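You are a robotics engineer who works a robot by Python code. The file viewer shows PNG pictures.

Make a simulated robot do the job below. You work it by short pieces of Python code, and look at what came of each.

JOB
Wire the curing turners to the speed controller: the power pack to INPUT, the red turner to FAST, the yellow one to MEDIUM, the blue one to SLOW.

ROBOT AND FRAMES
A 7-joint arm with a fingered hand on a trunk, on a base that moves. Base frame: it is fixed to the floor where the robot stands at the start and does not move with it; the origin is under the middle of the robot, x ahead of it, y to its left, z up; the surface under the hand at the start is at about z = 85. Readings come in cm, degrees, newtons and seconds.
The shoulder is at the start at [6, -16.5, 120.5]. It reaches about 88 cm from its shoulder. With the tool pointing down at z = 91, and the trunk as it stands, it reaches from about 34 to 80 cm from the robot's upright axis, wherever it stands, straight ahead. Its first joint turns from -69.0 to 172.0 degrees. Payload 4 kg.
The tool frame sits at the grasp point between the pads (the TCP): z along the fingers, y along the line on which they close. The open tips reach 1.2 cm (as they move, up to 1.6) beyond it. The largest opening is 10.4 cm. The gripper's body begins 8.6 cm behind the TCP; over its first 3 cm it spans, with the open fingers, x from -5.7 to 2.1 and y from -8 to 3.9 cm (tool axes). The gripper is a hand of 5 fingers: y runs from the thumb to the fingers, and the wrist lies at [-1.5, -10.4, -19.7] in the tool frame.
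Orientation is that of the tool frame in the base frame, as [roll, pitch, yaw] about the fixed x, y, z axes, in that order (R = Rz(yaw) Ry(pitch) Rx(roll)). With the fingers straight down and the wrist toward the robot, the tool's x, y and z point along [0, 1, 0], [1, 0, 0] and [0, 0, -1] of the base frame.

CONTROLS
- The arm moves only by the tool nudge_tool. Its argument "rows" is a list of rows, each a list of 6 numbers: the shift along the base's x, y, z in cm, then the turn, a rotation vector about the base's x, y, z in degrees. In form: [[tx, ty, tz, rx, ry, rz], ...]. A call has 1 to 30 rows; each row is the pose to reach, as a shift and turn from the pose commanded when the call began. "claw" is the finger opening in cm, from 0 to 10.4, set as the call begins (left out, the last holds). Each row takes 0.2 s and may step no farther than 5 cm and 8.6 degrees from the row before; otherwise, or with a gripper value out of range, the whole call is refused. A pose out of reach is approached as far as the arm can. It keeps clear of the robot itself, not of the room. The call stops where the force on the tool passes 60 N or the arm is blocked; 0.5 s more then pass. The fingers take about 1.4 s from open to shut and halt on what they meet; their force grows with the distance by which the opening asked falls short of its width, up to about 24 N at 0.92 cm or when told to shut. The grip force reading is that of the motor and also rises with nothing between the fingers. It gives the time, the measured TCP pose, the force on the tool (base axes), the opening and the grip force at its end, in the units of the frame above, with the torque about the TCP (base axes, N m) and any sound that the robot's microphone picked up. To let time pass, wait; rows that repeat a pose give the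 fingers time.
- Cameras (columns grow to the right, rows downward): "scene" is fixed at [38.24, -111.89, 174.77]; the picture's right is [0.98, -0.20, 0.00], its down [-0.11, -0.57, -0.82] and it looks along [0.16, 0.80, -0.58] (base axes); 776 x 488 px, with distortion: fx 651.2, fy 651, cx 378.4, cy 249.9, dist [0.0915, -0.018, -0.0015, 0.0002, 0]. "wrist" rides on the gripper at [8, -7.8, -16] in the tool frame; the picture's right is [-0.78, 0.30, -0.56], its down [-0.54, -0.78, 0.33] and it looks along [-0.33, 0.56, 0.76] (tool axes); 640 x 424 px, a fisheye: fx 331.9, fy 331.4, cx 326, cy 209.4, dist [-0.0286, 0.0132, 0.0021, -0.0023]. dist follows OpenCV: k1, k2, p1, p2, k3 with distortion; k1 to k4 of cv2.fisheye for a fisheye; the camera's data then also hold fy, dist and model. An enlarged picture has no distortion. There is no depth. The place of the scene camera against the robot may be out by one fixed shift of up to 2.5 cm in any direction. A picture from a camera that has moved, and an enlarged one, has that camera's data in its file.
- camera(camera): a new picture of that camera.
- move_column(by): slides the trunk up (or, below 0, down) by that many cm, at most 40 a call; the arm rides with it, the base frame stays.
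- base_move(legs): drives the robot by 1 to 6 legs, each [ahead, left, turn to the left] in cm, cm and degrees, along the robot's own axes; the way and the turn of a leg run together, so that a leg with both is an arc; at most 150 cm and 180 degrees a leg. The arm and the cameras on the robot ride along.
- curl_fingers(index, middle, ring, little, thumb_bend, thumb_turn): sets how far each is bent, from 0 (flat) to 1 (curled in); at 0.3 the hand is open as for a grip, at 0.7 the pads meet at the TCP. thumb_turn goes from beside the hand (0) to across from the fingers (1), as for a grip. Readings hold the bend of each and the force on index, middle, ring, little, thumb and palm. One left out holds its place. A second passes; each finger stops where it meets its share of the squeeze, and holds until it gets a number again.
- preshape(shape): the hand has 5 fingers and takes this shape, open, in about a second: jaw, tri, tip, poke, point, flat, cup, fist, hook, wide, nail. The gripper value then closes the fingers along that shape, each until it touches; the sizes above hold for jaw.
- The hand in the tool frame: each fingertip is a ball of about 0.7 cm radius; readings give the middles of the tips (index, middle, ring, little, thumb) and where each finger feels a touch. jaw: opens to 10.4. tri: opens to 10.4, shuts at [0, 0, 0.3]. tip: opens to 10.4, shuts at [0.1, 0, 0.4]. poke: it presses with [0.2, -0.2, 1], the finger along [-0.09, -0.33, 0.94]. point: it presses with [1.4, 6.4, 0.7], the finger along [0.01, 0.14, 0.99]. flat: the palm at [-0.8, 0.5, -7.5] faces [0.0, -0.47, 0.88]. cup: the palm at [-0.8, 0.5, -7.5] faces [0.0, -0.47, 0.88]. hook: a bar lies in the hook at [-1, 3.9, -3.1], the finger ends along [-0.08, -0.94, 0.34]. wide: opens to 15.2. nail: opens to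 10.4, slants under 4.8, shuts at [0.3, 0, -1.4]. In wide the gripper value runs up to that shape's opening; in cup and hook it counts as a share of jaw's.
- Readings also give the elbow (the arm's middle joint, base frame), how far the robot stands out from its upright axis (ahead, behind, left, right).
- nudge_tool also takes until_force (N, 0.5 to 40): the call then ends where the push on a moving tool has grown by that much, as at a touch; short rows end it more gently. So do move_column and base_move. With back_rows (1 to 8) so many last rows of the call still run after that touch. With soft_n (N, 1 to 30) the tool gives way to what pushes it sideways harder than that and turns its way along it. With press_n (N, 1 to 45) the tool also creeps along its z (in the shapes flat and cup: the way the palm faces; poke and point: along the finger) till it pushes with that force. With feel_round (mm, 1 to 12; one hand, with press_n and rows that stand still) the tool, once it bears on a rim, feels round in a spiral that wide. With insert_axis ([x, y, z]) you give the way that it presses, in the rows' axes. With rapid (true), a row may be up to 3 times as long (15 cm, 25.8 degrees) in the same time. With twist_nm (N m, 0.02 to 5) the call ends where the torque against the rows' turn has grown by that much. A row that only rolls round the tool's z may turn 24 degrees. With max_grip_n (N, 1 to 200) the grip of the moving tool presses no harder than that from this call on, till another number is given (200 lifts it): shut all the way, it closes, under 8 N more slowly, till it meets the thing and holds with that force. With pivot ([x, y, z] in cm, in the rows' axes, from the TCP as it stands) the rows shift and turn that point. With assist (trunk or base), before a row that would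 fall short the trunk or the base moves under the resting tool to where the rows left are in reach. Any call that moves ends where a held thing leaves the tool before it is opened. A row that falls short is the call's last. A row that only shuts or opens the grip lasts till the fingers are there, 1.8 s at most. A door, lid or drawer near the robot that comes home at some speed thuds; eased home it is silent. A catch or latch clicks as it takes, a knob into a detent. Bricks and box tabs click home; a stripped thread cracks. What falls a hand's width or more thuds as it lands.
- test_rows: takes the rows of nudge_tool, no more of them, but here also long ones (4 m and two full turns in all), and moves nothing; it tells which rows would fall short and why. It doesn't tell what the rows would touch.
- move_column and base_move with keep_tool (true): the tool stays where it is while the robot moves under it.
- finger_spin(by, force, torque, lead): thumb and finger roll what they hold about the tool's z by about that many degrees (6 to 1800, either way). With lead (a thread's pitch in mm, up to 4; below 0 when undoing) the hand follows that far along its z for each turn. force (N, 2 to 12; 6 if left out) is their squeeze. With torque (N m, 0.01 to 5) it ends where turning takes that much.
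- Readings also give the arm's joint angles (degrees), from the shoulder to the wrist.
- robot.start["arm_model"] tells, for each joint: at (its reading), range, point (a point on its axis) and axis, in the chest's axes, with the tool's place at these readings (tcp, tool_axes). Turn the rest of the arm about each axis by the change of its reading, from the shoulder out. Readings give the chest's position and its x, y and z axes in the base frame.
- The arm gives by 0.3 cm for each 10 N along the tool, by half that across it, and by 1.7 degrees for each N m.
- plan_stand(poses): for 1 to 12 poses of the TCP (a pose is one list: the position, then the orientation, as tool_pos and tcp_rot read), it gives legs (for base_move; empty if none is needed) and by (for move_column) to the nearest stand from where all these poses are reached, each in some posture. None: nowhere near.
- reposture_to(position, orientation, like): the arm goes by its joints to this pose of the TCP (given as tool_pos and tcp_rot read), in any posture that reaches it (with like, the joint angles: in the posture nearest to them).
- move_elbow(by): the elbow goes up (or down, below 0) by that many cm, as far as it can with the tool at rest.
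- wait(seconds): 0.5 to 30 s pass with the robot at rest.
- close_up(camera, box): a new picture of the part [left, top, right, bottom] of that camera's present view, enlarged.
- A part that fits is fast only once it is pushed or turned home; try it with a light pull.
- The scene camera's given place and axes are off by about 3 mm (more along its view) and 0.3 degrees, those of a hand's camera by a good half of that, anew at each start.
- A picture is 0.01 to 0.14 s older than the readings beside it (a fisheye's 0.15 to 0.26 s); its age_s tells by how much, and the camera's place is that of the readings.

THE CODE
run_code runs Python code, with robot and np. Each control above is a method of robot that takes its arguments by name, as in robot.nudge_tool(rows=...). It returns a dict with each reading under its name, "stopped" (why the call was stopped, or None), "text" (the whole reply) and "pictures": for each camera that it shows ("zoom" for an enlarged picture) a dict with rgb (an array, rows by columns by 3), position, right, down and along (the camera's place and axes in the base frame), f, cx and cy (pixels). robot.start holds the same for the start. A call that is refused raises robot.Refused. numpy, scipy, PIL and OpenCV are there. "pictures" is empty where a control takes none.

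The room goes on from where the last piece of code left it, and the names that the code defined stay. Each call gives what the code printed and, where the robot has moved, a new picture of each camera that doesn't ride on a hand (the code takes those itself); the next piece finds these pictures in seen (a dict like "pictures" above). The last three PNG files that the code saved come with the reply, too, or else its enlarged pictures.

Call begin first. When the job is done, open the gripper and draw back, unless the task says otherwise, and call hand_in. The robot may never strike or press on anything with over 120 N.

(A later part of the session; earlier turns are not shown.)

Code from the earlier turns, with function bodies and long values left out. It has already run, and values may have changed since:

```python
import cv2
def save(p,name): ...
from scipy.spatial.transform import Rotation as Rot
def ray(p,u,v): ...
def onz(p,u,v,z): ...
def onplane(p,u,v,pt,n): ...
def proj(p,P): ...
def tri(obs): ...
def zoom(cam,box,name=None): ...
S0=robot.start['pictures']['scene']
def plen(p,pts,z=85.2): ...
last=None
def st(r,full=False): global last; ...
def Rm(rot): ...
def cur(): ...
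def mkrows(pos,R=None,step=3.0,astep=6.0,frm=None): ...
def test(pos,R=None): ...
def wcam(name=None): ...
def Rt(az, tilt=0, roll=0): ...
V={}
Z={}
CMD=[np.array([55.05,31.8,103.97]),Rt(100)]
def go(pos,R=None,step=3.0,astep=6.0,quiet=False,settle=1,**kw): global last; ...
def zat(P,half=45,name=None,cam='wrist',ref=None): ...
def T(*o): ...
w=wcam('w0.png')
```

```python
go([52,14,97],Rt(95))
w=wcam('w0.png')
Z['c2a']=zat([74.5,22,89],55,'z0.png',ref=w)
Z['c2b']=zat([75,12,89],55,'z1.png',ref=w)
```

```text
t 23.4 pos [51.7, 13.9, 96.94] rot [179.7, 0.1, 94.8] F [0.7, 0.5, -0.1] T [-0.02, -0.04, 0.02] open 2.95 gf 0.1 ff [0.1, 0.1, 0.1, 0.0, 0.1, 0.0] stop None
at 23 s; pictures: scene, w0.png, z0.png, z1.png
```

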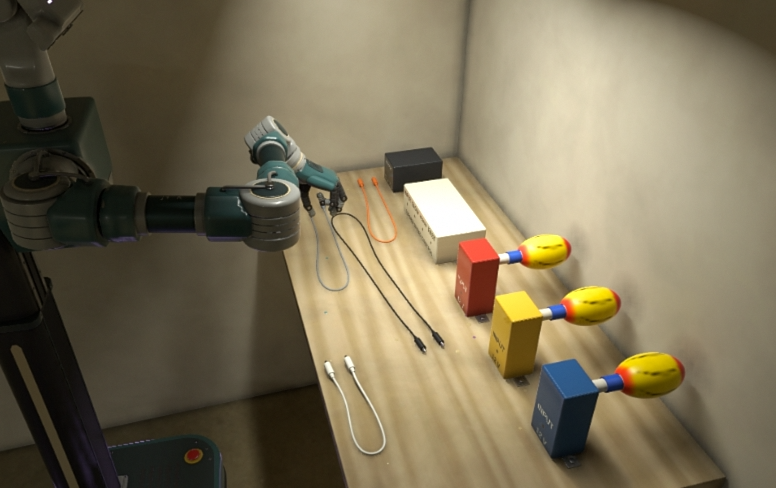

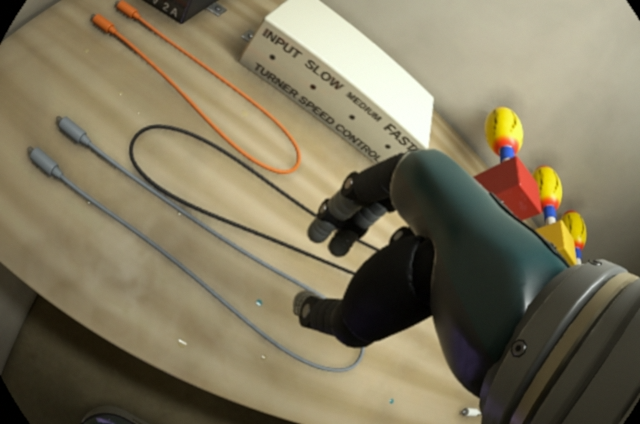

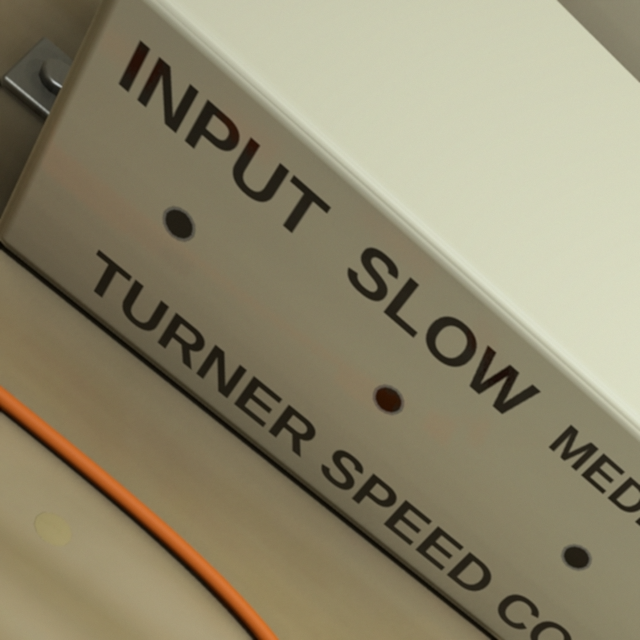

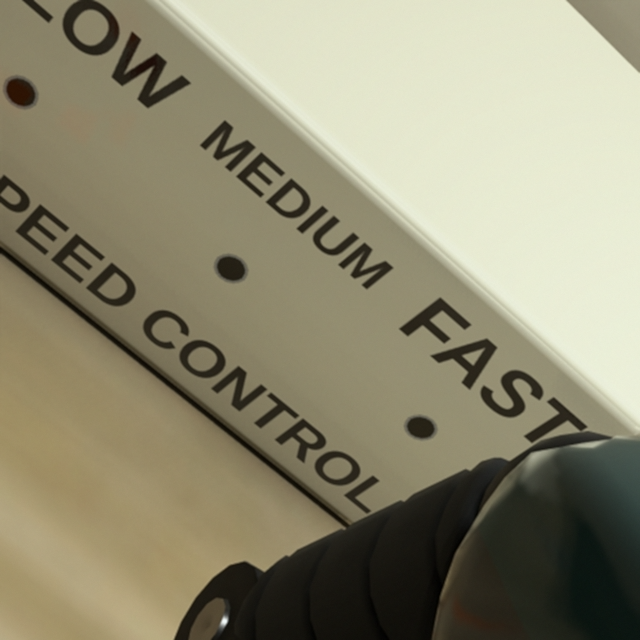

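```python
H={}
H['pack']=T(('pack_c',325.5,339),('pack_d',387,362))[0]
for n,a,b in [('INPUT',('c1a',251,282),('c2a',179,223.5)),('SLOW',('c1a',488,431),('c2a',388.5,399.5)),('MEDIUM',('c1b',212.5,225),('c2b',231.5,268)),('FAST',('c1b',469.5,386),('c2b',420.5,427))]:
    X,e=T(a,b); H[n]=X; print(n,X,e)
print('spot',T(('c1a',169,563),('c2a',53,529)))
go([56,-14,99],Rt(90))
w=wcam('w0.png')
Z['r1']=zat([77,-11.5,89],60,'z0.png',ref=w)
go([58,-32,99],Rt(90))
w=wcam()
Z['r2']=zat([77,-11.5,89],50,'z1.png',ref=w)
Z['y1']=zat([78.5,-29,89],60,'z2.png',ref=w)
```

```text
INPUT [75.82 26.48 87.58] [0.121, 0.121]
SLOW [76.29 20.18 87.65] [0.123, 0.123]
MEDIUM [76.73 13.9  87.77] [0.127, 0.127]
FAST [77.24  7.64 87.81] [0.131, 0.131]
spot (array([69.5 , 24.36, 83.39]), [0.128, 0.128])
t 26.0 pos [56.2, -14.21, 98.83] rot [-179.9, 0.2, 90.0] F [0.4, 0.3, -0.1] T [-0.02, -0.04, 0.01] open 2.95 gf 0.0 ff [0.0, 0.0, 0.0, 0.0, 0.0, 0.0] stop None
t 28.5 pos [57.9, -31.8, 98.94] rot [-179.9, 0.3, 90.0] F [0.7, 0.3, 1.2] T [0.0, 0.04, 0.01] open 2.95 gf 0.0 ff [0.0, 0.0, 0.0, 0.0, 0.1, 0.1] stop None
at 29 s; pictures: scene, z0.png, z1.png, z2.png
```

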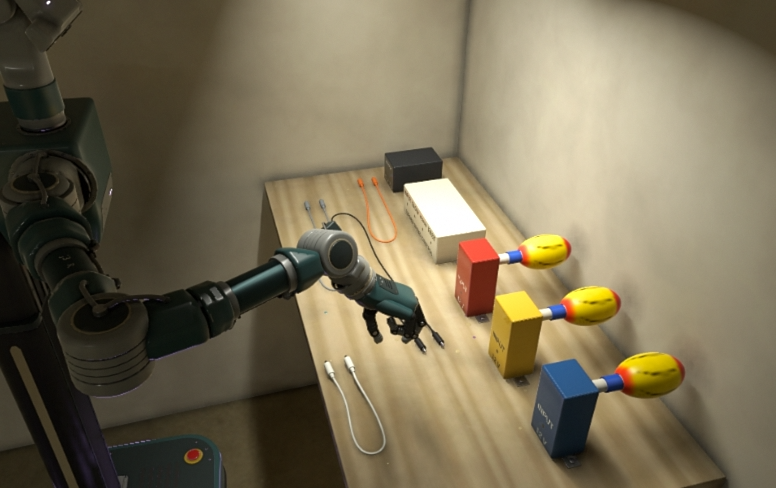

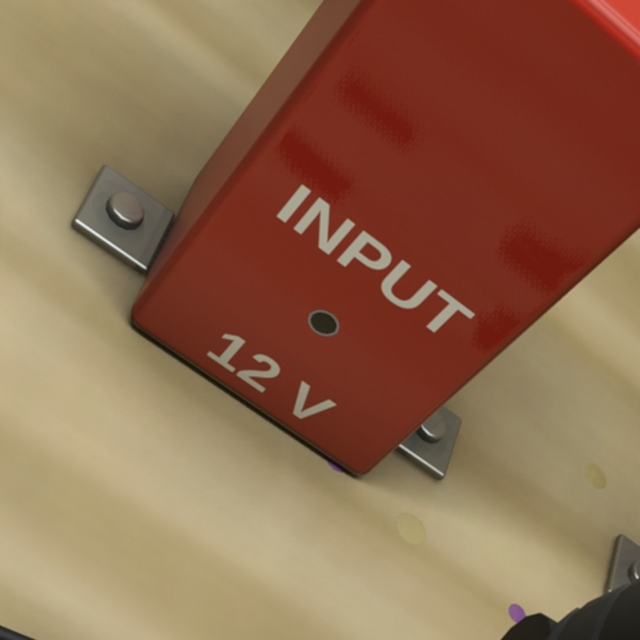

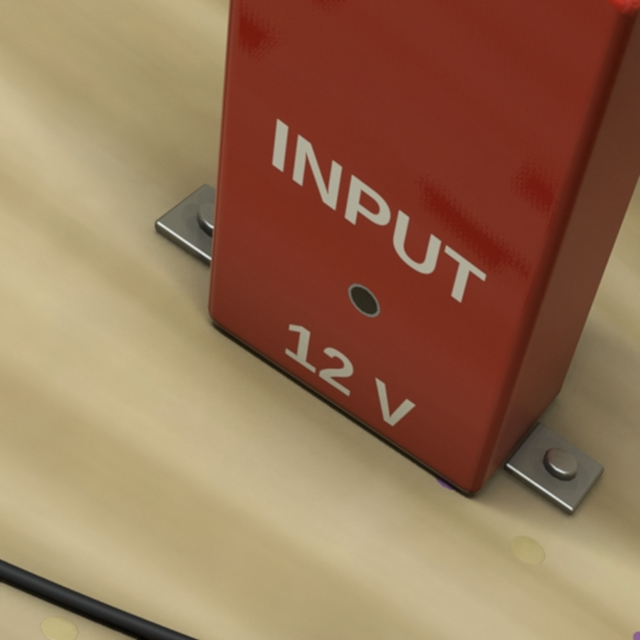

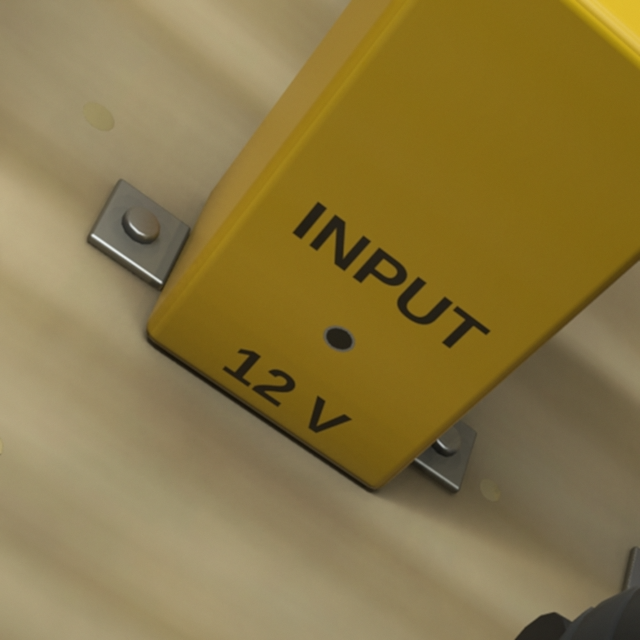

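```python
print('red',T(('r1',323.5,323),('r2',364.5,301)),'spot',T(('r1',411,528),('r2',527,550)))
print('BL',T(('r1',132,323),('r2',211,321)),'BR',T(('r1',361,478),('r2',472,496)))
st(robot.wait(seconds=1))
Z['y1b']=zat([78.5,-29,89],60,'z2.png',ref=w)
for k in ['y1','y1b']: print({a:b for a,b in Z[k].items() if a!='rgb'})
def shift(a,b):
    g=lambda p:cv2.cvtColor(p['rgb'],cv2.COLOR_RGB2GRAY).astype(np.float32)
    return cv2.phaseCorrelate(g(a),g(b))
print(shift(Z['y1'],Z['y1b']))
go([58,-48,99],Rt(90))
w=wcam()
Z['y2']=zat([78.5,-29,89],50,'z0.png',ref=w)
st(robot.wait(seconds=1))
Z['y2b']=zat([78.5,-29,89],50,'z0.png',ref=w)
Z['b1']=zat([80,-47,89],60,'z1.png',ref=w)
for k in ['y2','y2b']: print({a:b for a,b in Z[k].items() if a!='rgb'})
print(shift(Z['y2'],Z['y2b']))
```

```text
red (array([ 77.39, -11.21,  89.07]), [0.021, 0.021]) spot (array([ 77.56, -16.73,  85.17]), [0.036, 0.036])
BL (array([77.2 , -7.72, 85.29]), [0.023, 0.023]) BR (array([ 77.79, -14.82,  85.31]), [0.015, 0.015])
t 29.5 pos [57.99, -31.91, 99.05] rot [-179.9, 0.3, 89.9] F [-0.3, -1.0, 0.0] T [-0.02, 0.0, -0.01] open 2.95 gf 0.0 ff [0.1, 0.0, 0.1, 0.0, 0.0, 0.0] stop None
{'position': array([ 50.14, -23.67, 115.07]), 'right': array([ 0.3 , -0.77,  0.56]), 'down': array([-0.78, -0.54, -0.33]), 'along': array([ 0.55, -0.34, -0.76]), 'f': 1555.4, 'cx': 415.0, 'cy': 792.7, 'age_s': 0.175}
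{'position': array([ 50.09, -23.5 , 114.98]), 'right': array([ 0.3 , -0.77,  0.56]), 'down': array([-0.78, -0.53, -0.33]), 'along': array([ 0.55, -0.34, -0.76]), 'f': 1555.4, 'cx': 415.0, 'cy': 792.7, 'age_s': 0.172}
((5.504083666902488, 1.1981876731686611), 0.8912128902226687)
t 31.8 pos [57.91, -47.81, 99.1] rot [179.7, 0.2, 89.0] F [-0.2, 0.5, -0.2] T [0.01, -0.01, -0.01] open 2.95 gf 0.1 ff [0.0, 0.1, 0.1, 0.1, 0.1, 0.0] stop None
t 32.8 pos [57.91, -47.82, 99.1] rot [179.7, 0.2, 89.0] F [0.3, 0.3, -0.3] T [-0.01, -0.02, -0.01] open 2.95 gf 0.1 ff [0.0, 0.0, 0.0, 0.1, 0.0, 0.0] stop None
{'position': array([ 50.06, -39.52, 115.05]), 'right': array([ 0.28, -0.78,  0.56]), 'down': array([-0.78, -0.52, -0.33]), 'along': array([ 0.55, -0.35, -0.76]), 'f': 1271.1, 'cx': 954.2, 'cy': 1086.8, 'age_s': 0.173}
{'position': array([ 50.07, -39.52, 115.04]), 'right': array([ 0.28, -0.78,  0.56]), 'down': array([-0.78, -0.52, -0.33]), 'along': array([ 0.55, -0.35, -0.76]), 'f': 1271.1, 'cx': 954.2, 'cy': 1086.8, 'age_s': 0.203}
((-0.38811505570521376, 0.019199376253993705), 1.0292287623882295)
at 33 s; pictures: scene, z2.png, z0.png, z1.png
```

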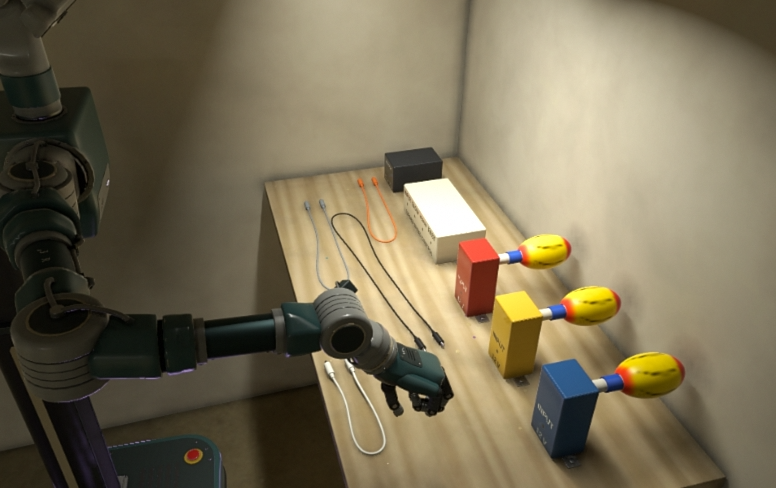

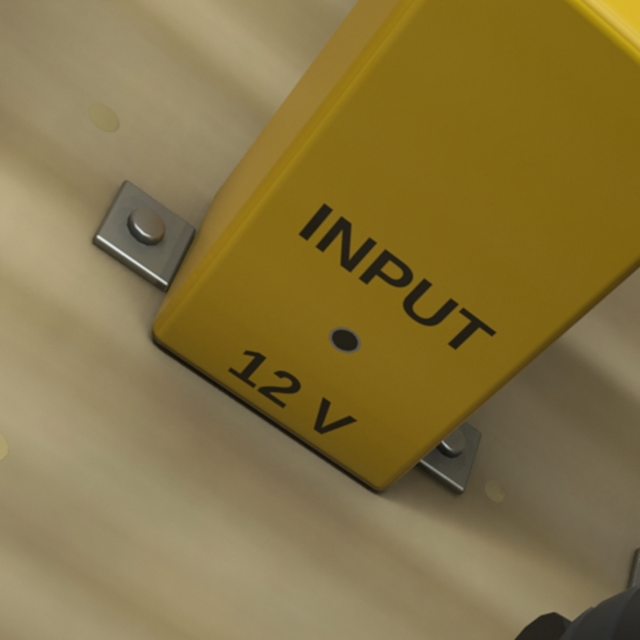

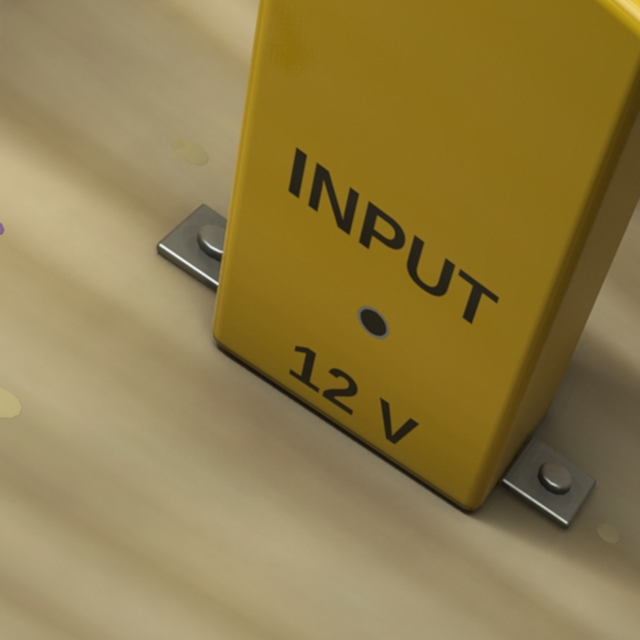

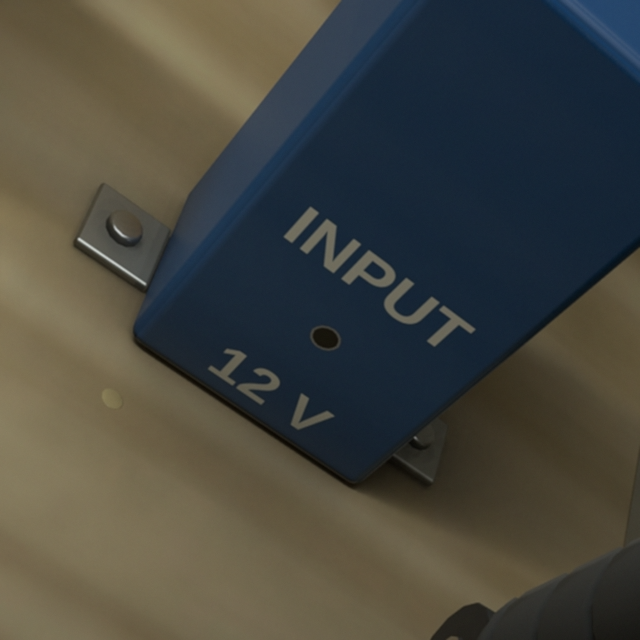

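```python
def rest(s=0.7):
    global last; last=robot.wait(seconds=s); return last
print('yellow',T(('y1b',345,340),('y2b',373.5,322)),'spot',T(('y1b',104,117),('y2b',189,152)))
H['red']=T(('r1',323.5,323),('r2',364.5,301))[0]; H['yellow']=T(('y1b',345,340),('y2b',373.5,322))[0]
go([60,-62,99],Rt(90)); rest()
w=wcam()
Z['b2']=zat([80,-47,89],50,'z0.png',ref=w)
go([60,-30,101],Rt(90))
go([62,0,99],Rt(90)); rest()
Z['c3']=zat([75,16,89],100,'z1.png')
go([58,20,99],Rt(105)); rest()
Z['c4']=zat([75,19,89],100,'z2.png')
```

```text
yellow (array([ 78.92, -29.1 ,  88.91]), [0.051, 0.051]) spot (array([ 84.19, -21.53,  84.93]), [0.082, 0.082])
t 33.1 pos [57.91, -47.82, 99.09] rot [179.7, 0.2, 89.0] F [-0.1, 0.1, 0.2] T [-0.02, 0.0, -0.01] open 2.95 gf 0.1 ff [0.0, 0.0, 0.1, 0.1, 0.0, 0.0] stop None
time: 33.1
tool_pos: [57.91, -47.82, 99.09]
tcp_rot: [179.7, 0.2, 89.0]
force: [-0.1, 0.1, 0.2]
ft_torque: [-0.02, 0.0, -0.01]
opening: 2.95
gripper_force: 0.1
shape: tri
bend: [0.58, 0.58, 0.95, 0.96, 0.58, 1.0]
finger forces: [0.0, 0.0, 0.1, 0.1, 0.0, 0.0]
fingertips: [[0.81, 2.24, 0.4], [-0.95, 2.19, 0.34], [-2.49, -0.74, -5.43], [-3.69, -0.73, -6.18], [-0.06, -2.29, 0.31]]
joint angles: [82.9, 77.7, -87.7, 82.7, -96.2, 48.1, -172.0]
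elbow: [15.14, -49.27, 121.91]
out of reach, approached as far as the arm can: row 1 (row 1: joint 7 at its end (1 is at the shoulder); short by 3.0 cm and 1.0 degrees)
joints allow a turn about the tool's z of: [150.0, 0.0]
trunk travel left (down, up): [-72.4, 18.6]
robot x, y, heading: [-0.08, -0.44, -0.1]
stands out: [63.7, 24.0, 24.0, 55.5]
chest position: [0.14, -0.62, 122.86]
chest axes: [[1.0, 0.0, -0.002], [0.0, 1.0, 0.0042], [0.002, -0.0042, 1.0]]
t 35.9 pos [60.24, -29.97, 100.44] rot [179.9, 0.3, 89.8] F [-0.6, 0.8, -0.1] T [-0.01, 0.03, -0.01] open 2.95 gf 0.1 ff [0.0, 0.0, 0.1, 0.0, 0.0, 0.0] stop None
t 38.8 pos [61.85, -0.13, 99.12] rot [180.0, 0.3, 89.8] F [-1.3, 0.2, -0.8] T [0.01, 0.01, 0.04] open 2.95 gf 0.0 ff [0.1, 0.0, 0.0, 0.0, 0.0, 0.0] stop None
t 42.3 pos [57.84, 19.86, 98.87] rot [-179.7, 0.4, 104.6] F [0.1, -0.6, -0.2] T [-0.01, -0.01, 0.0] open 2.95 gf 0.0 ff [0.0, 0.1, 0.0, 0.0, 0.1, 0.0] stop None
at 43 s; pictures: scene, z0.png, z1.png, z2.png
```

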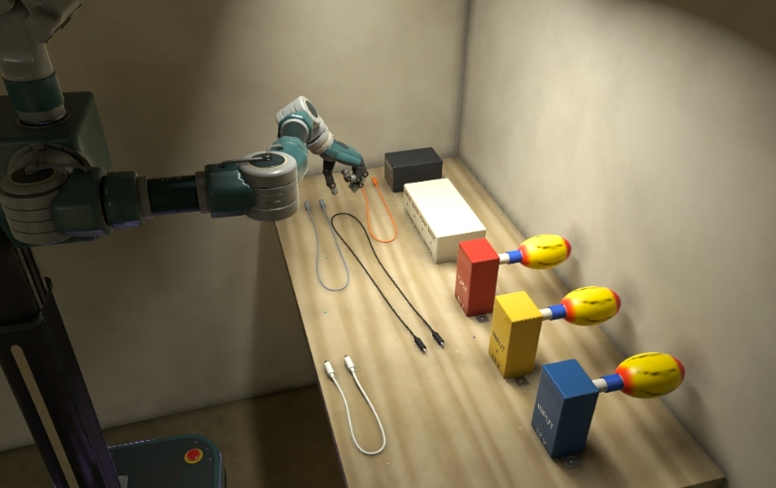

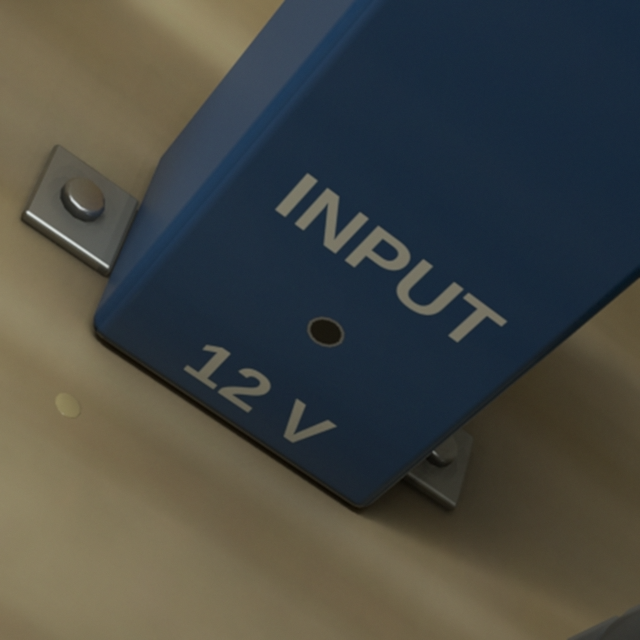

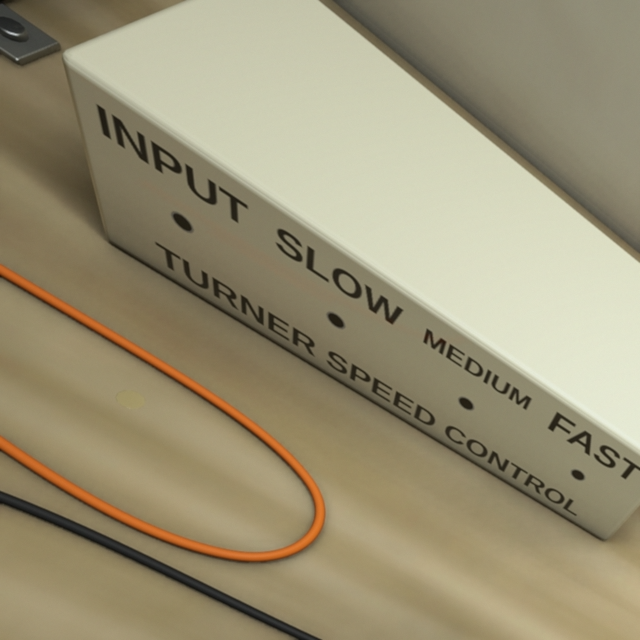

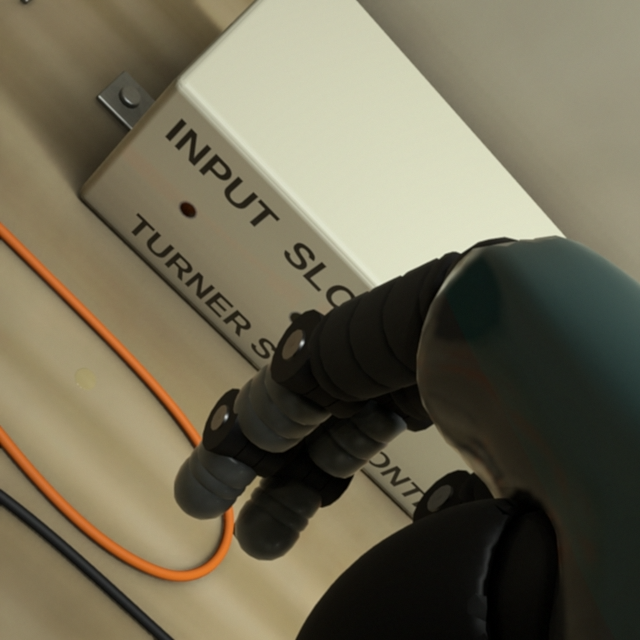

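```python
print('INPUT',T(('c3',182.5,222),('c4',188,209)),'spot',T(('c3',130,401),('c4',86,378)),'BL',T(('c3',108,241),('c4',82,196)),'TL',T(('c3',66,56),('c4',179,85)))
for n,k,u,v in [('INPUT','c3',182.5,222),('SLOW','c3',336,320),('MEDIUM','c3',465.5,403),('FAST','c3',577.5,474.5),('INPUT','c4',188,209),('red','r1',323.5,323),('red','r2',364.5,301),('yellow','y1b',345,340),('yellow','y2b',373.5,322),('blue','b1',325,338),('pack','pack_c',325.5,339),('pack','pack_d',387,362),
  ('INPUT','c1a',251,282),('INPUT','c2a',179,223.5),('FAST','c1b',469.5,386),('FAST','c2b',420.5,427)]:
    print(n,k,onz(Z[k],u,v,89.0))
for k,a,b in [('c3',(108,241),(716/1.0-0,540)),('b1',(135,340),(355,486)),('y1b',(153,340),(381,492)),('r1',(132,323),(361,478)),('pack_d',(219,361),(531,553))]:
    if k=='c3': b=(606,540) 
    A=onz(Z[k],*a,85.1);B=onz(Z[k],*b,85.1);d=A-B
    print(k,A,B,np.degrees(np.arctan2(-d[0],d[1])))
```

```text
INPUT (array([74.76, 25.62, 88.92]), [0.111, 0.111]) spot (array([68.73, 23.64, 84.92]), [0.149, 0.149]) BL (array([74.55, 28.83, 85.18]), [0.15, 0.15]) TL (array([74.65, 28.89, 92.7 ]), [0.051, 0.051])
INPUT c3 [74.56 25.49 89.  ]
SLOW c3 [75.05 19.56 89.  ]
MEDIUM c3 [75.52 13.63 89.  ]
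FAST c3 [76.01  7.66 89.  ]
INPUT c4 [74.83 25.65 89.  ]
red r1 [ 77.5  -11.23  89.  ]
red r2 [ 77.43 -11.19  89.  ]
yellow y1b [ 78.9  -29.09  89.  ]
yellow y2b [ 78.75 -29.15  89.  ]
blue b1 [ 80.22 -47.04  89.  ]
pack pack_c [73.49 42.39 89.  ]
pack pack_d [73.69 42.45 89.  ]
INPUT c1a [74.58 25.51 89.  ]
INPUT c2a [74.15 26.27 89.  ]
FAST c1b [76.09  7.67 89.  ]
FAST c2b [75.77  8.35 89.  ]
c3 [74.43 28.77 85.1 ] [76.55  4.28 85.1 ] 4.949786039426262
b1 [ 80.11 -43.57  85.1 ] [ 80.72 -50.69  85.1 ] 4.897197759964564
y1b [ 78.78 -25.58  85.1 ] [ 79.41 -32.7   85.1 ] 5.102511379486279
r1 [77.41 -7.73 85.1 ] [ 78.02 -14.88  85.1 ] 4.835787759569514
pack_d [73.57 46.77 85.1 ] [74.36 38.14 85.1 ] 5.183974353774475
at 43 s; pictures: none, as the robot has not moved
```

```python
H=dict(pack=[73.5,42.4],INPUT=[74.7,25.55],SLOW=[75.15,19.6],MEDIUM=[75.6,13.65],FAST=[76.05,7.68],red=[77.45,-11.2],yellow=[78.85,-29.1],blue=[80.25,-47.05])
H={k:np.array(v+[89.0]) for k,v in H.items()}
AZ=4.5
CMD[0],CMD[1]=cur()
test([36,0,103],Rt(90))
go([36,0,103],Rt(90)); rest()
V['u1']=wcam('w0.png')
go([36,-18,103],Rt(90)); rest()
V['u2']=wcam('w1.png')
```

```text
every row is in reach
fingertips at the last pose, as now bent (base frame): [[38.2, 0.9, 102.5], [38.2, -0.8, 102.5], [35.3, -2.4, 108.4], [35.2, -3.6, 109.1], [33.7, 0.1, 102.6]]
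t 46.0 pos [35.58, 0.39, 102.76] rot [179.7, -0.2, 90.3] F [0.2, 0.0, 0.2] T [0.0, -0.03, 0.02] open 2.95 gf 0.1 ff [0.0, 0.0, 0.0, 0.0, 0.1, 0.1] stop None
t 47.2 pos [35.65, 0.04, 102.86] rot [179.7, -0.2, 90.3] F [-0.6, 0.2, 0.0] T [-0.01, -0.03, 0.0] open 2.95 gf 0.1 ff [0.1, 0.0, 0.0, 0.0, 0.0, 0.1] stop None
time: 47.2
tool_pos: [35.65, 0.04, 102.86]
tcp_rot: [179.7, -0.2, 90.3]
force: [-0.6, 0.2, 0.0]
ft_torque: [-0.01, -0.03, 0.0]
opening: 2.95
gripper_force: 0.1
shape: tri
bend: [0.58, 0.58, 0.95, 0.96, 0.58, 1.0]
finger forces: [0.1, 0.0, 0.0, 0.0, 0.0, 0.1]
fingertips: [[0.81, 2.24, 0.4], [-0.95, 2.19, 0.34], [-2.49, -0.74, -5.43], [-3.69, -0.73, -6.18], [-0.06, -2.29, 0.31]]
joint angles: [95.4, 28.6, -93.0, 144.1, -121.8, 101.6, -67.1]
elbow: [36.87, -31.15, 124.83]
out of reach, approached as far as the arm can: row 1 (row 1: joint 4 at its end (1 is at the shoulder); short by 2.9 cm and 0.0 degrees)
joints allow a turn about the tool's z of: [280.0, 0.0]
trunk travel left (down, up): [-71.4, 19.6]
robot x, y, heading: [-0.08, -0.44, -0.1]
stands out: [43.6, 24.0, 24.0, 37.8]
chest position: [0.32, -0.2, 122.08]
chest axes: [[1.0, 0.0, -0.0022], [0.0, 1.0, 0.0021], [0.0022, -0.0021, 1.0]]
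at 48 s; pictures: scene, w0.png, w1.png
```

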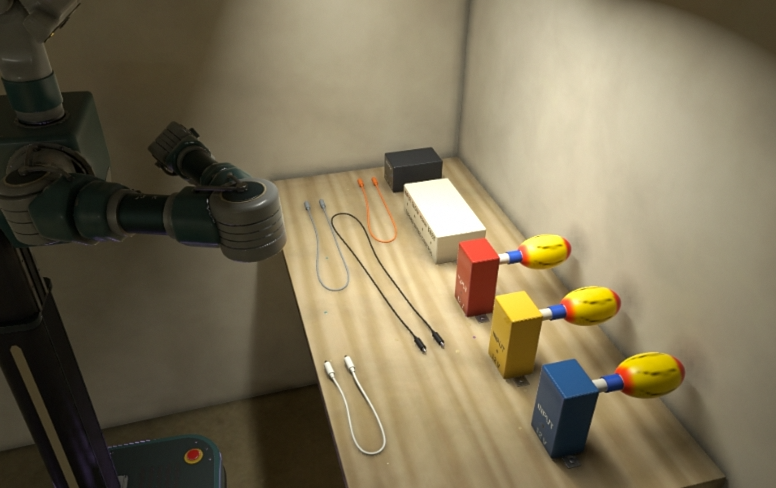

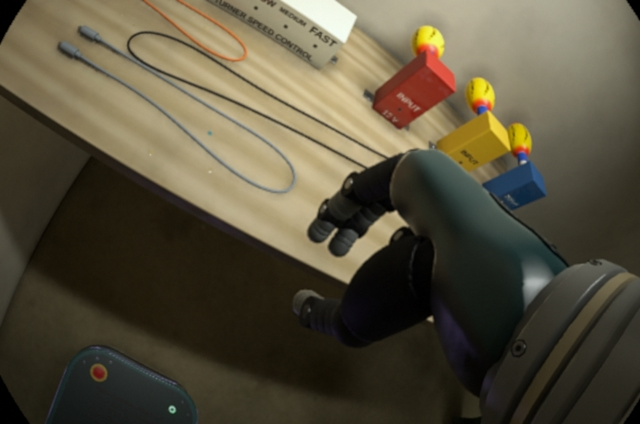

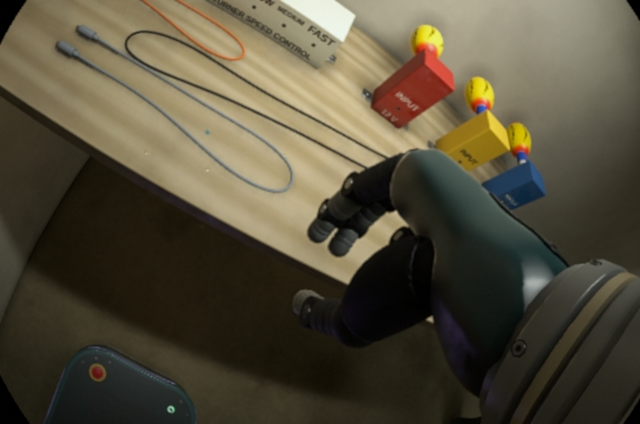

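```python
AM=robot.start['arm_model']
q0=np.array(AM['at']);QR=np.array(AM['range']);PT=np.array(AM['point']);AX=np.array(AM['axis']);AX/=np.linalg.norm(AX,axis=1)[:,None]
TA=Rot.from_matrix(np.array(AM['tool_axes']).T)
def fk(q,full=False):
    R=np.eye(3);t=np.zeros(3);pts=[];axs=[]
    for i in range(7):
        pts.append(R@PT[i]+t);axs.append(R@AX[i])
        Ri=Rot.from_rotvec(AX[i]*np.radians(q[i]-q0[i])).as_matrix()
        t=R@(PT[i]-Ri@PT[i])+t;R=R@Ri
    p=R@np.array(AM['tcp'])+t;Rr=R@TA.as_matrix()
    return (p,Rr,np.array(pts),np.array(axs)) if full else (p,Rr)
p,Rr=fk(last['joint angles']);print(p@np.array(last['chest axes'])+last['chest position'],last['tool_pos'])
mid=QR.mean(1);hr=(QR[:,1]-QR[:,0])/2
def ik(pos,R,base=(0,0,0),cz=122,q=None,iters=120):
    Rb=Rot.from_euler('z',base[2],degrees=True)
    pl=Rb.inv().apply(np.array(pos)-[base[0],base[1],cz])-[0.45,0.15,0];Rl=(Rb.inv()*R).as_matrix()
    q=np.array(q if q is not None else [90,50,-70,90,-110,80,-100.])
    for it in range(iters):
        p,Rr,pts,axs=fk(q,True)
        e=np.r_[pl-p,20*Rot.from_matrix(Rl@Rr.T).as_rotvec()]
        J=np.vstack([np.cross(axs,p-pts).T,20*axs.T])
        Ji=J.T@np.linalg.inv(J@J.T+1.0*np.eye(6))
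        g=-((q-mid)/hr)**7*0.25 if it<iters-15 else np.zeros(7)
        dq=Ji@e+(np.eye(7)-np.linalg.pinv(J)@J)@g
        dq=np.degrees(dq);dq*=min(1,12/ (np.abs(dq).max()+1e-9))
        q=np.clip(q+dq,QR[:,0],QR[:,1])
    m=np.minimum(q-QR[:,0],QR[:,1]-q)
    return q,float(np.linalg.norm(e)),float(m.min()),Rb.apply(pts[3])+[base[0],base[1],cz]
for nm,pos,R,bases in [('pack',[71.5,42.2,89],Rt(AZ,7),[(22,24,0),(22,22,20),(22,20,40)]),('INPUT',[72.7,25.4,89],Rt(AZ,7),[(22,24,0),(22,20,20)]),('FAST',[74,7.5,89],Rt(AZ,7),[(22,24,0),(22,10,0)]),
   ('red',[75.5,-11.4,89],Rt(AZ,7),[(22,10,0),(22,0,0)]),('blue',[78.2,-47.2,89],Rt(AZ,7),[(22,0,0),(22,-20,0)]),('blackpick',[66,-21,86],Rt(-85),[(22,0,0),(24,-20,0),(24,10,0),(22,10,-40)]),('blackrev',[66,-21,86],Rt(95),[(22,0,0),(10,0,0),(22,10,0)]),('whitepick',[51,-24,86],Rt(95),[(0,0,0),(10,0,0),(22,10,0)]),('graypick',[54,35,86],Rt(94),[(22,24,0),(10,20,0)])]:
    for b in bases:
        for cz in [122,138]:
            q,e,m,el=ik(pos,R,b,cz); print(nm,b,cz,q.round(),round(e,2),round(m),el.round())
print('wall',onz(Z['or_c'],0,140,85),onz(Z['or_c'],190,3,85),onz(Z['or_d'],0,147,85),onz(Z['or_d'],290,3,85))
print('edge',onz(V['u2'],100,150,85),onz(V['u2'],300,262,85),onz(V['c'],8,285,85))
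print('turner top',onplane(V['u2'],426,52,H['red'],[1,0.08,0]),onplane(V['u2'],455,85,H['red'],[1,0.08,0]))
```

```text
[ 35.46   0.44 103.07] [35.7, 0.18, 102.82]
pack (22, 24, 0) 122 [  85.  -23. -112.   55.  -99.  105.  -14.] 0.22 0 [ 58.  23. 118.]
pack (22, 24, 0) 138 [  57.  -23. -105.   25. -130.   96.  -25.] 10.01 0 [ 53.  23. 121.]
pack (22, 22, 20) 122 [  92.   -2. -119.   70.  -86.  100.   -2.] 0.0 15 [ 64.  23. 122.]
pack (22, 22, 20) 138 [  66.   -7. -112.   46. -110.   96.  -10.] 0.0 16 [ 59.  25. 124.]
pack (22, 20, 40) 122 [  94.   22. -120.   83.  -85.   99.    6.] 0.0 16 [ 68.  24. 123.]
pack (22, 20, 40) 138 [  70.   16. -113.   62. -103.   94.    2.] 0.0 21 [ 65.  25. 126.]
INPUT (22, 24, 0) 122 [  95.    3. -120.   88.  -96.   96.   -7.] 0.0 19 [ 62.   8. 124.]
INPUT (22, 24, 0) 138 [  70.    0. -117.   68. -117.   93.  -12.] 0.0 22 [ 59.  10. 125.]
INPUT (22, 20, 20) 122 [  96.   22. -121.   96.  -94.   97.    2.] 0.0 18 [ 67.   7. 124.]
INPUT (22, 20, 20) 138 [  71.   18. -116.   78. -113.   93.   -1.] 0.0 22 [ 65.   9. 127.]
FAST (22, 24, 0) 122 [  94.   32. -119.  102. -112.   95.  -18.] 0.0 20 [ 57.  -9. 123.]
FAST (22, 24, 0) 138 [  71.   26. -116.   84. -128.   87.  -18.] 0.0 28 [ 57.  -6. 127.]
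FAST (22, 10, 0) 122 [  95.    9. -120.   90.  -99.   95.  -10.] 0.0 20 [ 61. -10. 124.]
FAST (22, 10, 0) 138 [  70.    5. -117.   71. -119.   91.  -13.] 0.0 24 [ 59.  -8. 126.]
red (22, 10, 0) 122 [  92.   39. -117.  101. -117.   94.  -25.] 0.0 21 [ 55. -26. 122.]
red (22, 10, 0) 138 [  70.   32. -114.   83. -130.   84.  -23.] 0.0 31 [ 56. -23. 127.]
red (22, 0, 0) 122 [  94.   23. -119.   96. -108.   95.  -16.] 0.0 20 [ 60. -28. 123.]
red (22, 0, 0) 138 [  71.   18. -116.   77. -124.   88.  -18.] 0.0 27 [ 59. -25. 127.]
blue (22, 0, 0) 122 [  81.   64. -102.   84. -130.   78.  -61.] 0.0 34 [ 44. -46. 119.]
blue (22, 0, 0) 138 [  65.   51. -106.   64. -133.   61.  -52.] 0.0 31 [ 48. -42. 128.]
blue (22, -20, 0) 122 [  89.   45. -113.   95. -122.   92.  -35.] 0.0 23 [ 53. -59. 121.]
blue (22, -20, 0) 138 [  70.   36. -112.   77. -132.   79.  -32.] 0.0 32 [ 54. -55. 128.]
blackpick (22, 0, 0) 122 [  85.   43. -110.   86.  -70.   95.   36.] 0.0 20 [ 54. -38. 119.]
blackpick (22, 0, 0) 138 [  62.   33. -102.   64.  -82.   89.   26.] 0.0 26 [ 54. -33. 124.]
blackpick (24, -20, 0) 122 [  82.   19. -107.   83.  -64.   90.   55.] 0.0 25 [ 62. -45. 117.]
blackpick (24, -20, 0) 138 [  61.   11. -102.   61.  -80.   87.   44.] 0.0 28 [ 59. -41. 121.]
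blackpick (24, 10, 0) 122 [  85.   55. -111.   87.  -75.   98.   26.] 0.0 17 [ 51. -33. 119.]
blackpick (24, 10, 0) 138 [  61.   44. -101.   65.  -85.   88.   17.] 0.0 27 [ 52. -28. 125.]
blackpick (22, 10, -40) 122 [  82.  -10. -115.   40.  -74.  106.    4.] 0.0 9 [ 46. -21. 117.]
blackpick (22, 10, -40) 138 [  60.  -17.  -95.   14. -108.   98.   -8.] 2.72 6 [ 46. -11. 122.]
blackrev (22, 0, 0) 122 [  43.   73.  -72.  127. -151.   57. -116.] 0.0 13 [ 36. -48. 114.]
blackrev (22, 0, 0) 138 [   1.   48.  -36.  106. -164.   47. -136.] 1.01 0 [ 30. -41. 115.]
blackrev (10, 0, 0) 122 [  70.   60.  -93.  105. -138.   49. -121.] 0.0 26 [ 33. -45. 116.]
blackrev (10, 0, 0) 138 [  44.   48.  -80.   84. -154.   37. -121.] 0.0 10 [ 33. -40. 121.]
blackrev (22, 10, 0) 122 [  45.   85.  -75.  120. -141.   38. -126.] 0.0 23 [ 31. -40. 119.]
blackrev (22, 10, 0) 138 [   0.   61.  -36.   99. -154.   33. -140.] 0.0 10 [ 29. -35. 121.]
whitepick (0, 0, 0) 122 [  61.   69.  -85.  113. -141.   49. -122.] 0.0 23 [ 18. -47. 115.]
whitepick (0, 0, 0) 138 [  27.   54.  -61.   93. -157.   38. -129.] 0.0 7 [ 16. -43. 119.]
whitepick (10, 0, 0) 122 [  32.   80.  -64.  131. -152.   51. -116.] 0.0 12 [ 20. -49. 116.]
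whitepick (10, 0, 0) 138 [ -10.   49.  -25.  108. -164.   44. -142.] 0.16 0 [ 14. -41. 115.]
whitepick (22, 10, 0) 122 [  81.  113. -123.  135. -151.   28. -132.] 0.0 9 [ 16. -38. 123.]
whitepick (22, 10, 0) 138 [ -47.   53.    4.  112. -156.   25. -153.] 0.0 8 [ 14. -34. 123.]
graypick (22, 24, 0) 122 [  90.   -3. -124.  126. -139.   89.  -42.] 0.0 18 [ 62.  11. 121.]
graypick (22, 24, 0) 138 [  67.   -3. -135.  104. -159.   82.  -45.] 0.0 5 [ 58.  11. 124.]
graypick (10, 20, 0) 122 [  87.    2. -117.  106. -137.   77.  -65.] 0.0 25 [ 50.   4. 120.]
graypick (10, 20, 0) 138 [  68.   -2. -126.   85. -153.   68.  -63.] 0.0 11 [ 47.   7. 124.]
wall [65.86 52.97 85.  ] [72.91 53.47 85.  ] [67.6 53.1 85. ] [76.86 53.81 85.  ]
edge [42.1  20.94 85.  ] [44.12 -5.97 85.  ] [40.25 50.6  85.  ]
turner top [ 77.04  -6.02 101.25] [ 77.66 -13.78 100.55]
at 48 s; pictures: none, as the robot has not moved
```

```python
def sync():
    rest(0.5); CMD[0],CMD[1]=cur()
def info(): print({k:last[k] for k in ['joint angles','elbow','robot x, y, heading','chest position']})
sync()
go([50,-3,108],Rt(75))
go([60,-12,108],Rt(45)); info()
r=st(robot.base_move(legs=[[18,-5,0]],keep_tool=True)); info()
r=st(robot.move_column(by=8,keep_tool=True)); sync(); info()
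go([60,-20,104],Rt(AZ),claw=1.4); rest(); info()
Z['prof']=zoom('scene',[340,150,500,300],'z0.png')
```

```text
t 50.2 pos [50.19, -3.14, 107.98] rot [-179.8, 0.1, 74.9] F [0.9, -0.1, 0.2] T [-0.02, -0.02, 0.02] open 2.95 gf 0.1 ff [0.0, 0.0, 0.0, 0.0, 0.0, 0.0] stop None
t 52.3 pos [60.02, -12.29, 108.03] rot [-179.7, -0.2, 45.0] F [-1.3, -0.4, 0.0] T [0.02, -0.02, 0.02] open 2.95 gf 0.0 ff [0.0, 0.0, 0.1, 0.0, 0.0, 0.0] stop None
{'joint angles': [99.0, 33.1, -92.0, 96.5, -118.0, 102.5, -76.3], 'elbow': [35.22, -33.52, 126.39], 'robot x, y, heading': [-0.08, -0.44, -0.1], 'chest position': [0.29, -0.21, 122.04]}
t 56.8 pos [59.89, -12.47, 108.04] rot [-179.8, 0.0, 44.8] F [0.8, -0.1, 0.7] T [0.01, 0.01, -0.03] open 2.95 gf 0.0 ff [0.0, 0.0, 0.0, 0.0, 0.1, 0.1] stop None
{'joint angles': [103.6, 31.9, -91.1, 128.9, -101.8, 115.8, -43.6], 'elbow': [52.76, -38.17, 128.68], 'robot x, y, heading': [17.63, -4.78, -0.2], 'chest position': [18.23, -5.27, 121.81]}
t 58.8 pos [59.93, -12.55, 108.0] rot [-179.8, 0.0, 44.8] F [0.0, 0.0, 0.0] T [-0.02, 0.02, -0.01] open 2.95 gf 0.0 ff [0.0, 0.0, 0.0, 0.0, 0.1, 0.1] stop None
{'joint angles': [95.8, 31.1, -100.1, 129.8, -113.4, 110.9, -39.1], 'elbow': [53.89, -37.66, 132.9], 'robot x, y, heading': [17.63, -4.78, -0.2], 'chest position': [18.19, -5.35, 130.1]}
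t 61.3 pos [59.79, -20.09, 104.0] rot [180.0, -0.1, 4.4] F [-0.6, 0.6, -0.4] T [0.01, 0.01, 0.01] open 1.34 gf 0.0 ff [0.0, 0.1, 0.0, 0.1, 0.0, 0.0] stop None
{'joint angles': [104.4, 32.5, -118.2, 120.7, -95.6, 103.2, -9.0], 'elbow': [52.66, -38.51, 136.68], 'robot x, y, heading': [17.62, -4.78, -0.2], 'chest position': [18.16, -5.38, 130.16]}
at 62 s; pictures: scene, z0.png
```

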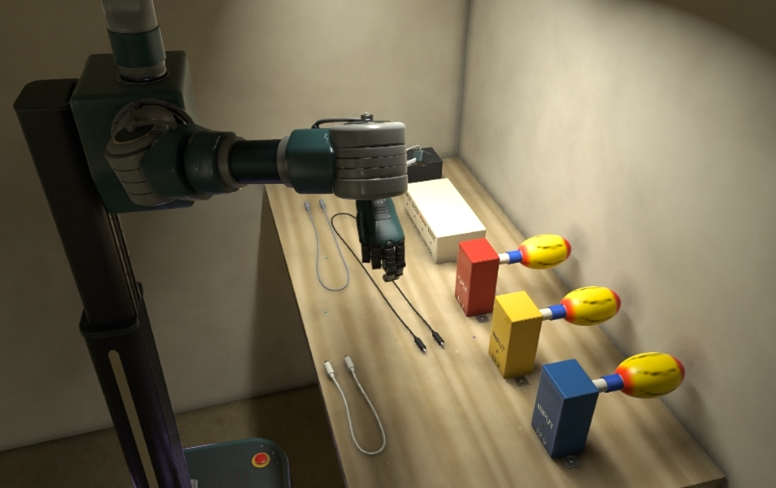

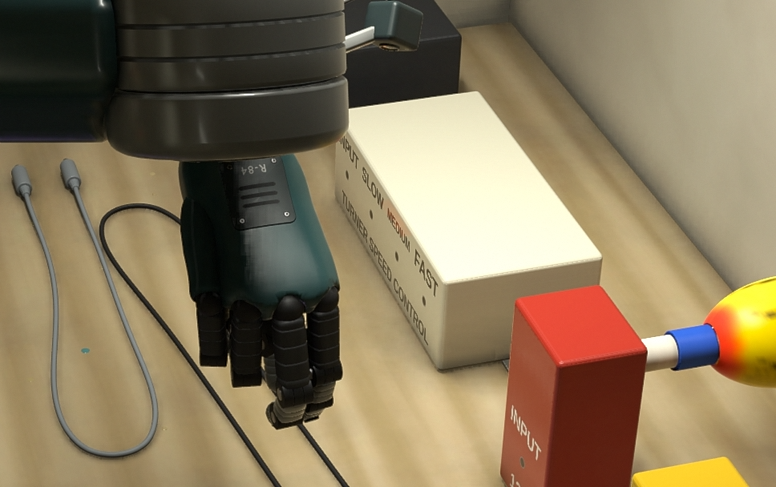

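```python
g=Z['gr_c']
a=[onz(g,u,v,85.75) for u,v in [(182,348),(243,341),(202,394),(349,405),(315,456),(374,437),(360,463)]]
print('diam',np.linalg.norm(a[1]-a[2]),np.linalg.norm(a[3]-a[4]),'boot d',np.linalg.norm(a[5]-a[6]))
f_=(a[1]+a[2])/2;r_=(a[3]+a[4])/2;b_=(a[5]+a[6])/2
print('pin',np.linalg.norm(a[0]-f_),'body',np.linalg.norm(f_-r_),'boot',np.linalg.norm(r_-b_))
w=wcam('w0.png')
Z['k1']=zat([68,-21,85.7],55,'z0.png',ref=w)
```

```text
diam 1.280953253696883 1.2113461457993044 boot d 0.5928401121584254
pin 0.9405331142265416 body 2.7661540605242916 boot 0.9072314623692881
at 62 s; pictures: w0.png, z0.png
```

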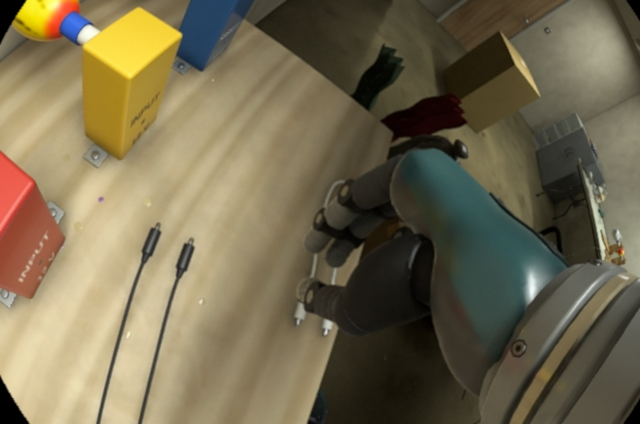

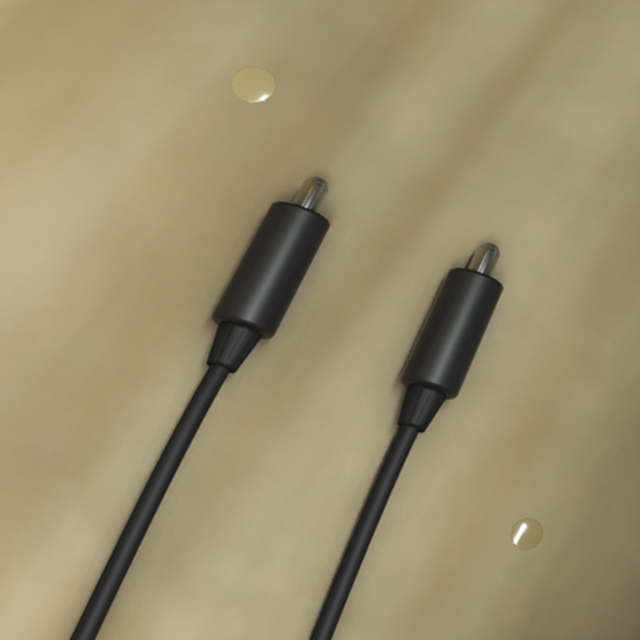

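```python
PIN,BODY,BOOT,RB=0.95,2.8,0.9,0.64
ZP=85.65
def plug_on_table(p,tip,boot,z=ZP):
    A=onz(p,*tip,z);B=onz(p,*boot,z);d=A-B;L=np.linalg.norm(d);d/=L
    F=(A+B)/2+d*((PIN+BODY+BOOT)/2-PIN)
    print('front',F,'az',round(np.degrees(np.arctan2(d[1],d[0])),1),'len',round(L,2))
    return F,d
def overlay(p,F,d,name=None,img=None,col=(0,255,0)):
    im=(p['rgb'] if img is None else img).copy()
    d=np.array(d)/np.linalg.norm(d);e1=np.cross(d,[0,0,1.]);e1/=np.linalg.norm(e1);e2=np.cross(d,e1)
    th=np.linspace(0,2*np.pi,25)[:,None]
    for s,r in [(PIN-0.27,0.27),(0,RB),(-BODY,RB),(-BODY-BOOT,0.3)]:
        uv=proj(p,F+s*d+r*(np.cos(th)*e1+np.sin(th)*e2))
        cv2.polylines(im,[np.round(uv*16).astype(np.int32)],True,col,1,cv2.LINE_AA,4)
    uv=proj(p,[F+PIN*d]);cv2.circle(im,tuple(int(x) for x in np.round(uv[0]*16)),24,(255,0,0),-1,cv2.LINE_AA,4)
    if name: save(im,name)
    return im
Ff,df=plug_on_table(Z['k1'],(320,179),(221,366))
Fn,dn=plug_on_table(Z['k1'],(491,244),(411,425))
overlay(Z['k1'],Fn,dn,'z0.png',overlay(Z['k1'],Ff,df))
def azof(d): return float(np.degrees(np.arctan2(d[1],d[0])))
R=Rt(azof(dn),6);P=Fn-1.8*dn+[0,0,0.45]
for nm,v in dict(wrist=[-1.5,-10.4,-19.7],cam=[8,-7.8,-16],flange=[-1.5,-10.7,-13.5]).items(): print(nm,P+R.apply(v))
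test([62,-20,104],R)
```

```text
front [ 70.13 -21.86  85.65] az -77.2 len 4.59
front [ 66.26 -22.78  85.65] az -77.0 len 4.57
wrist [ 75.19 -15.23 105.54]
cam [ 74.87 -25.4  102.85]
flange [ 75.63 -15.79  99.37]
every row is in reach
fingertips at the last pose, as now bent (base frame): [[61.0, -21.2, 103.8], [60.6, -19.5, 103.6], [62.2, -16.9, 109.4], [62.0, -15.6, 109.9], [63.7, -19.7, 103.8]]
at 62 s; pictures: scene, z0.png
```

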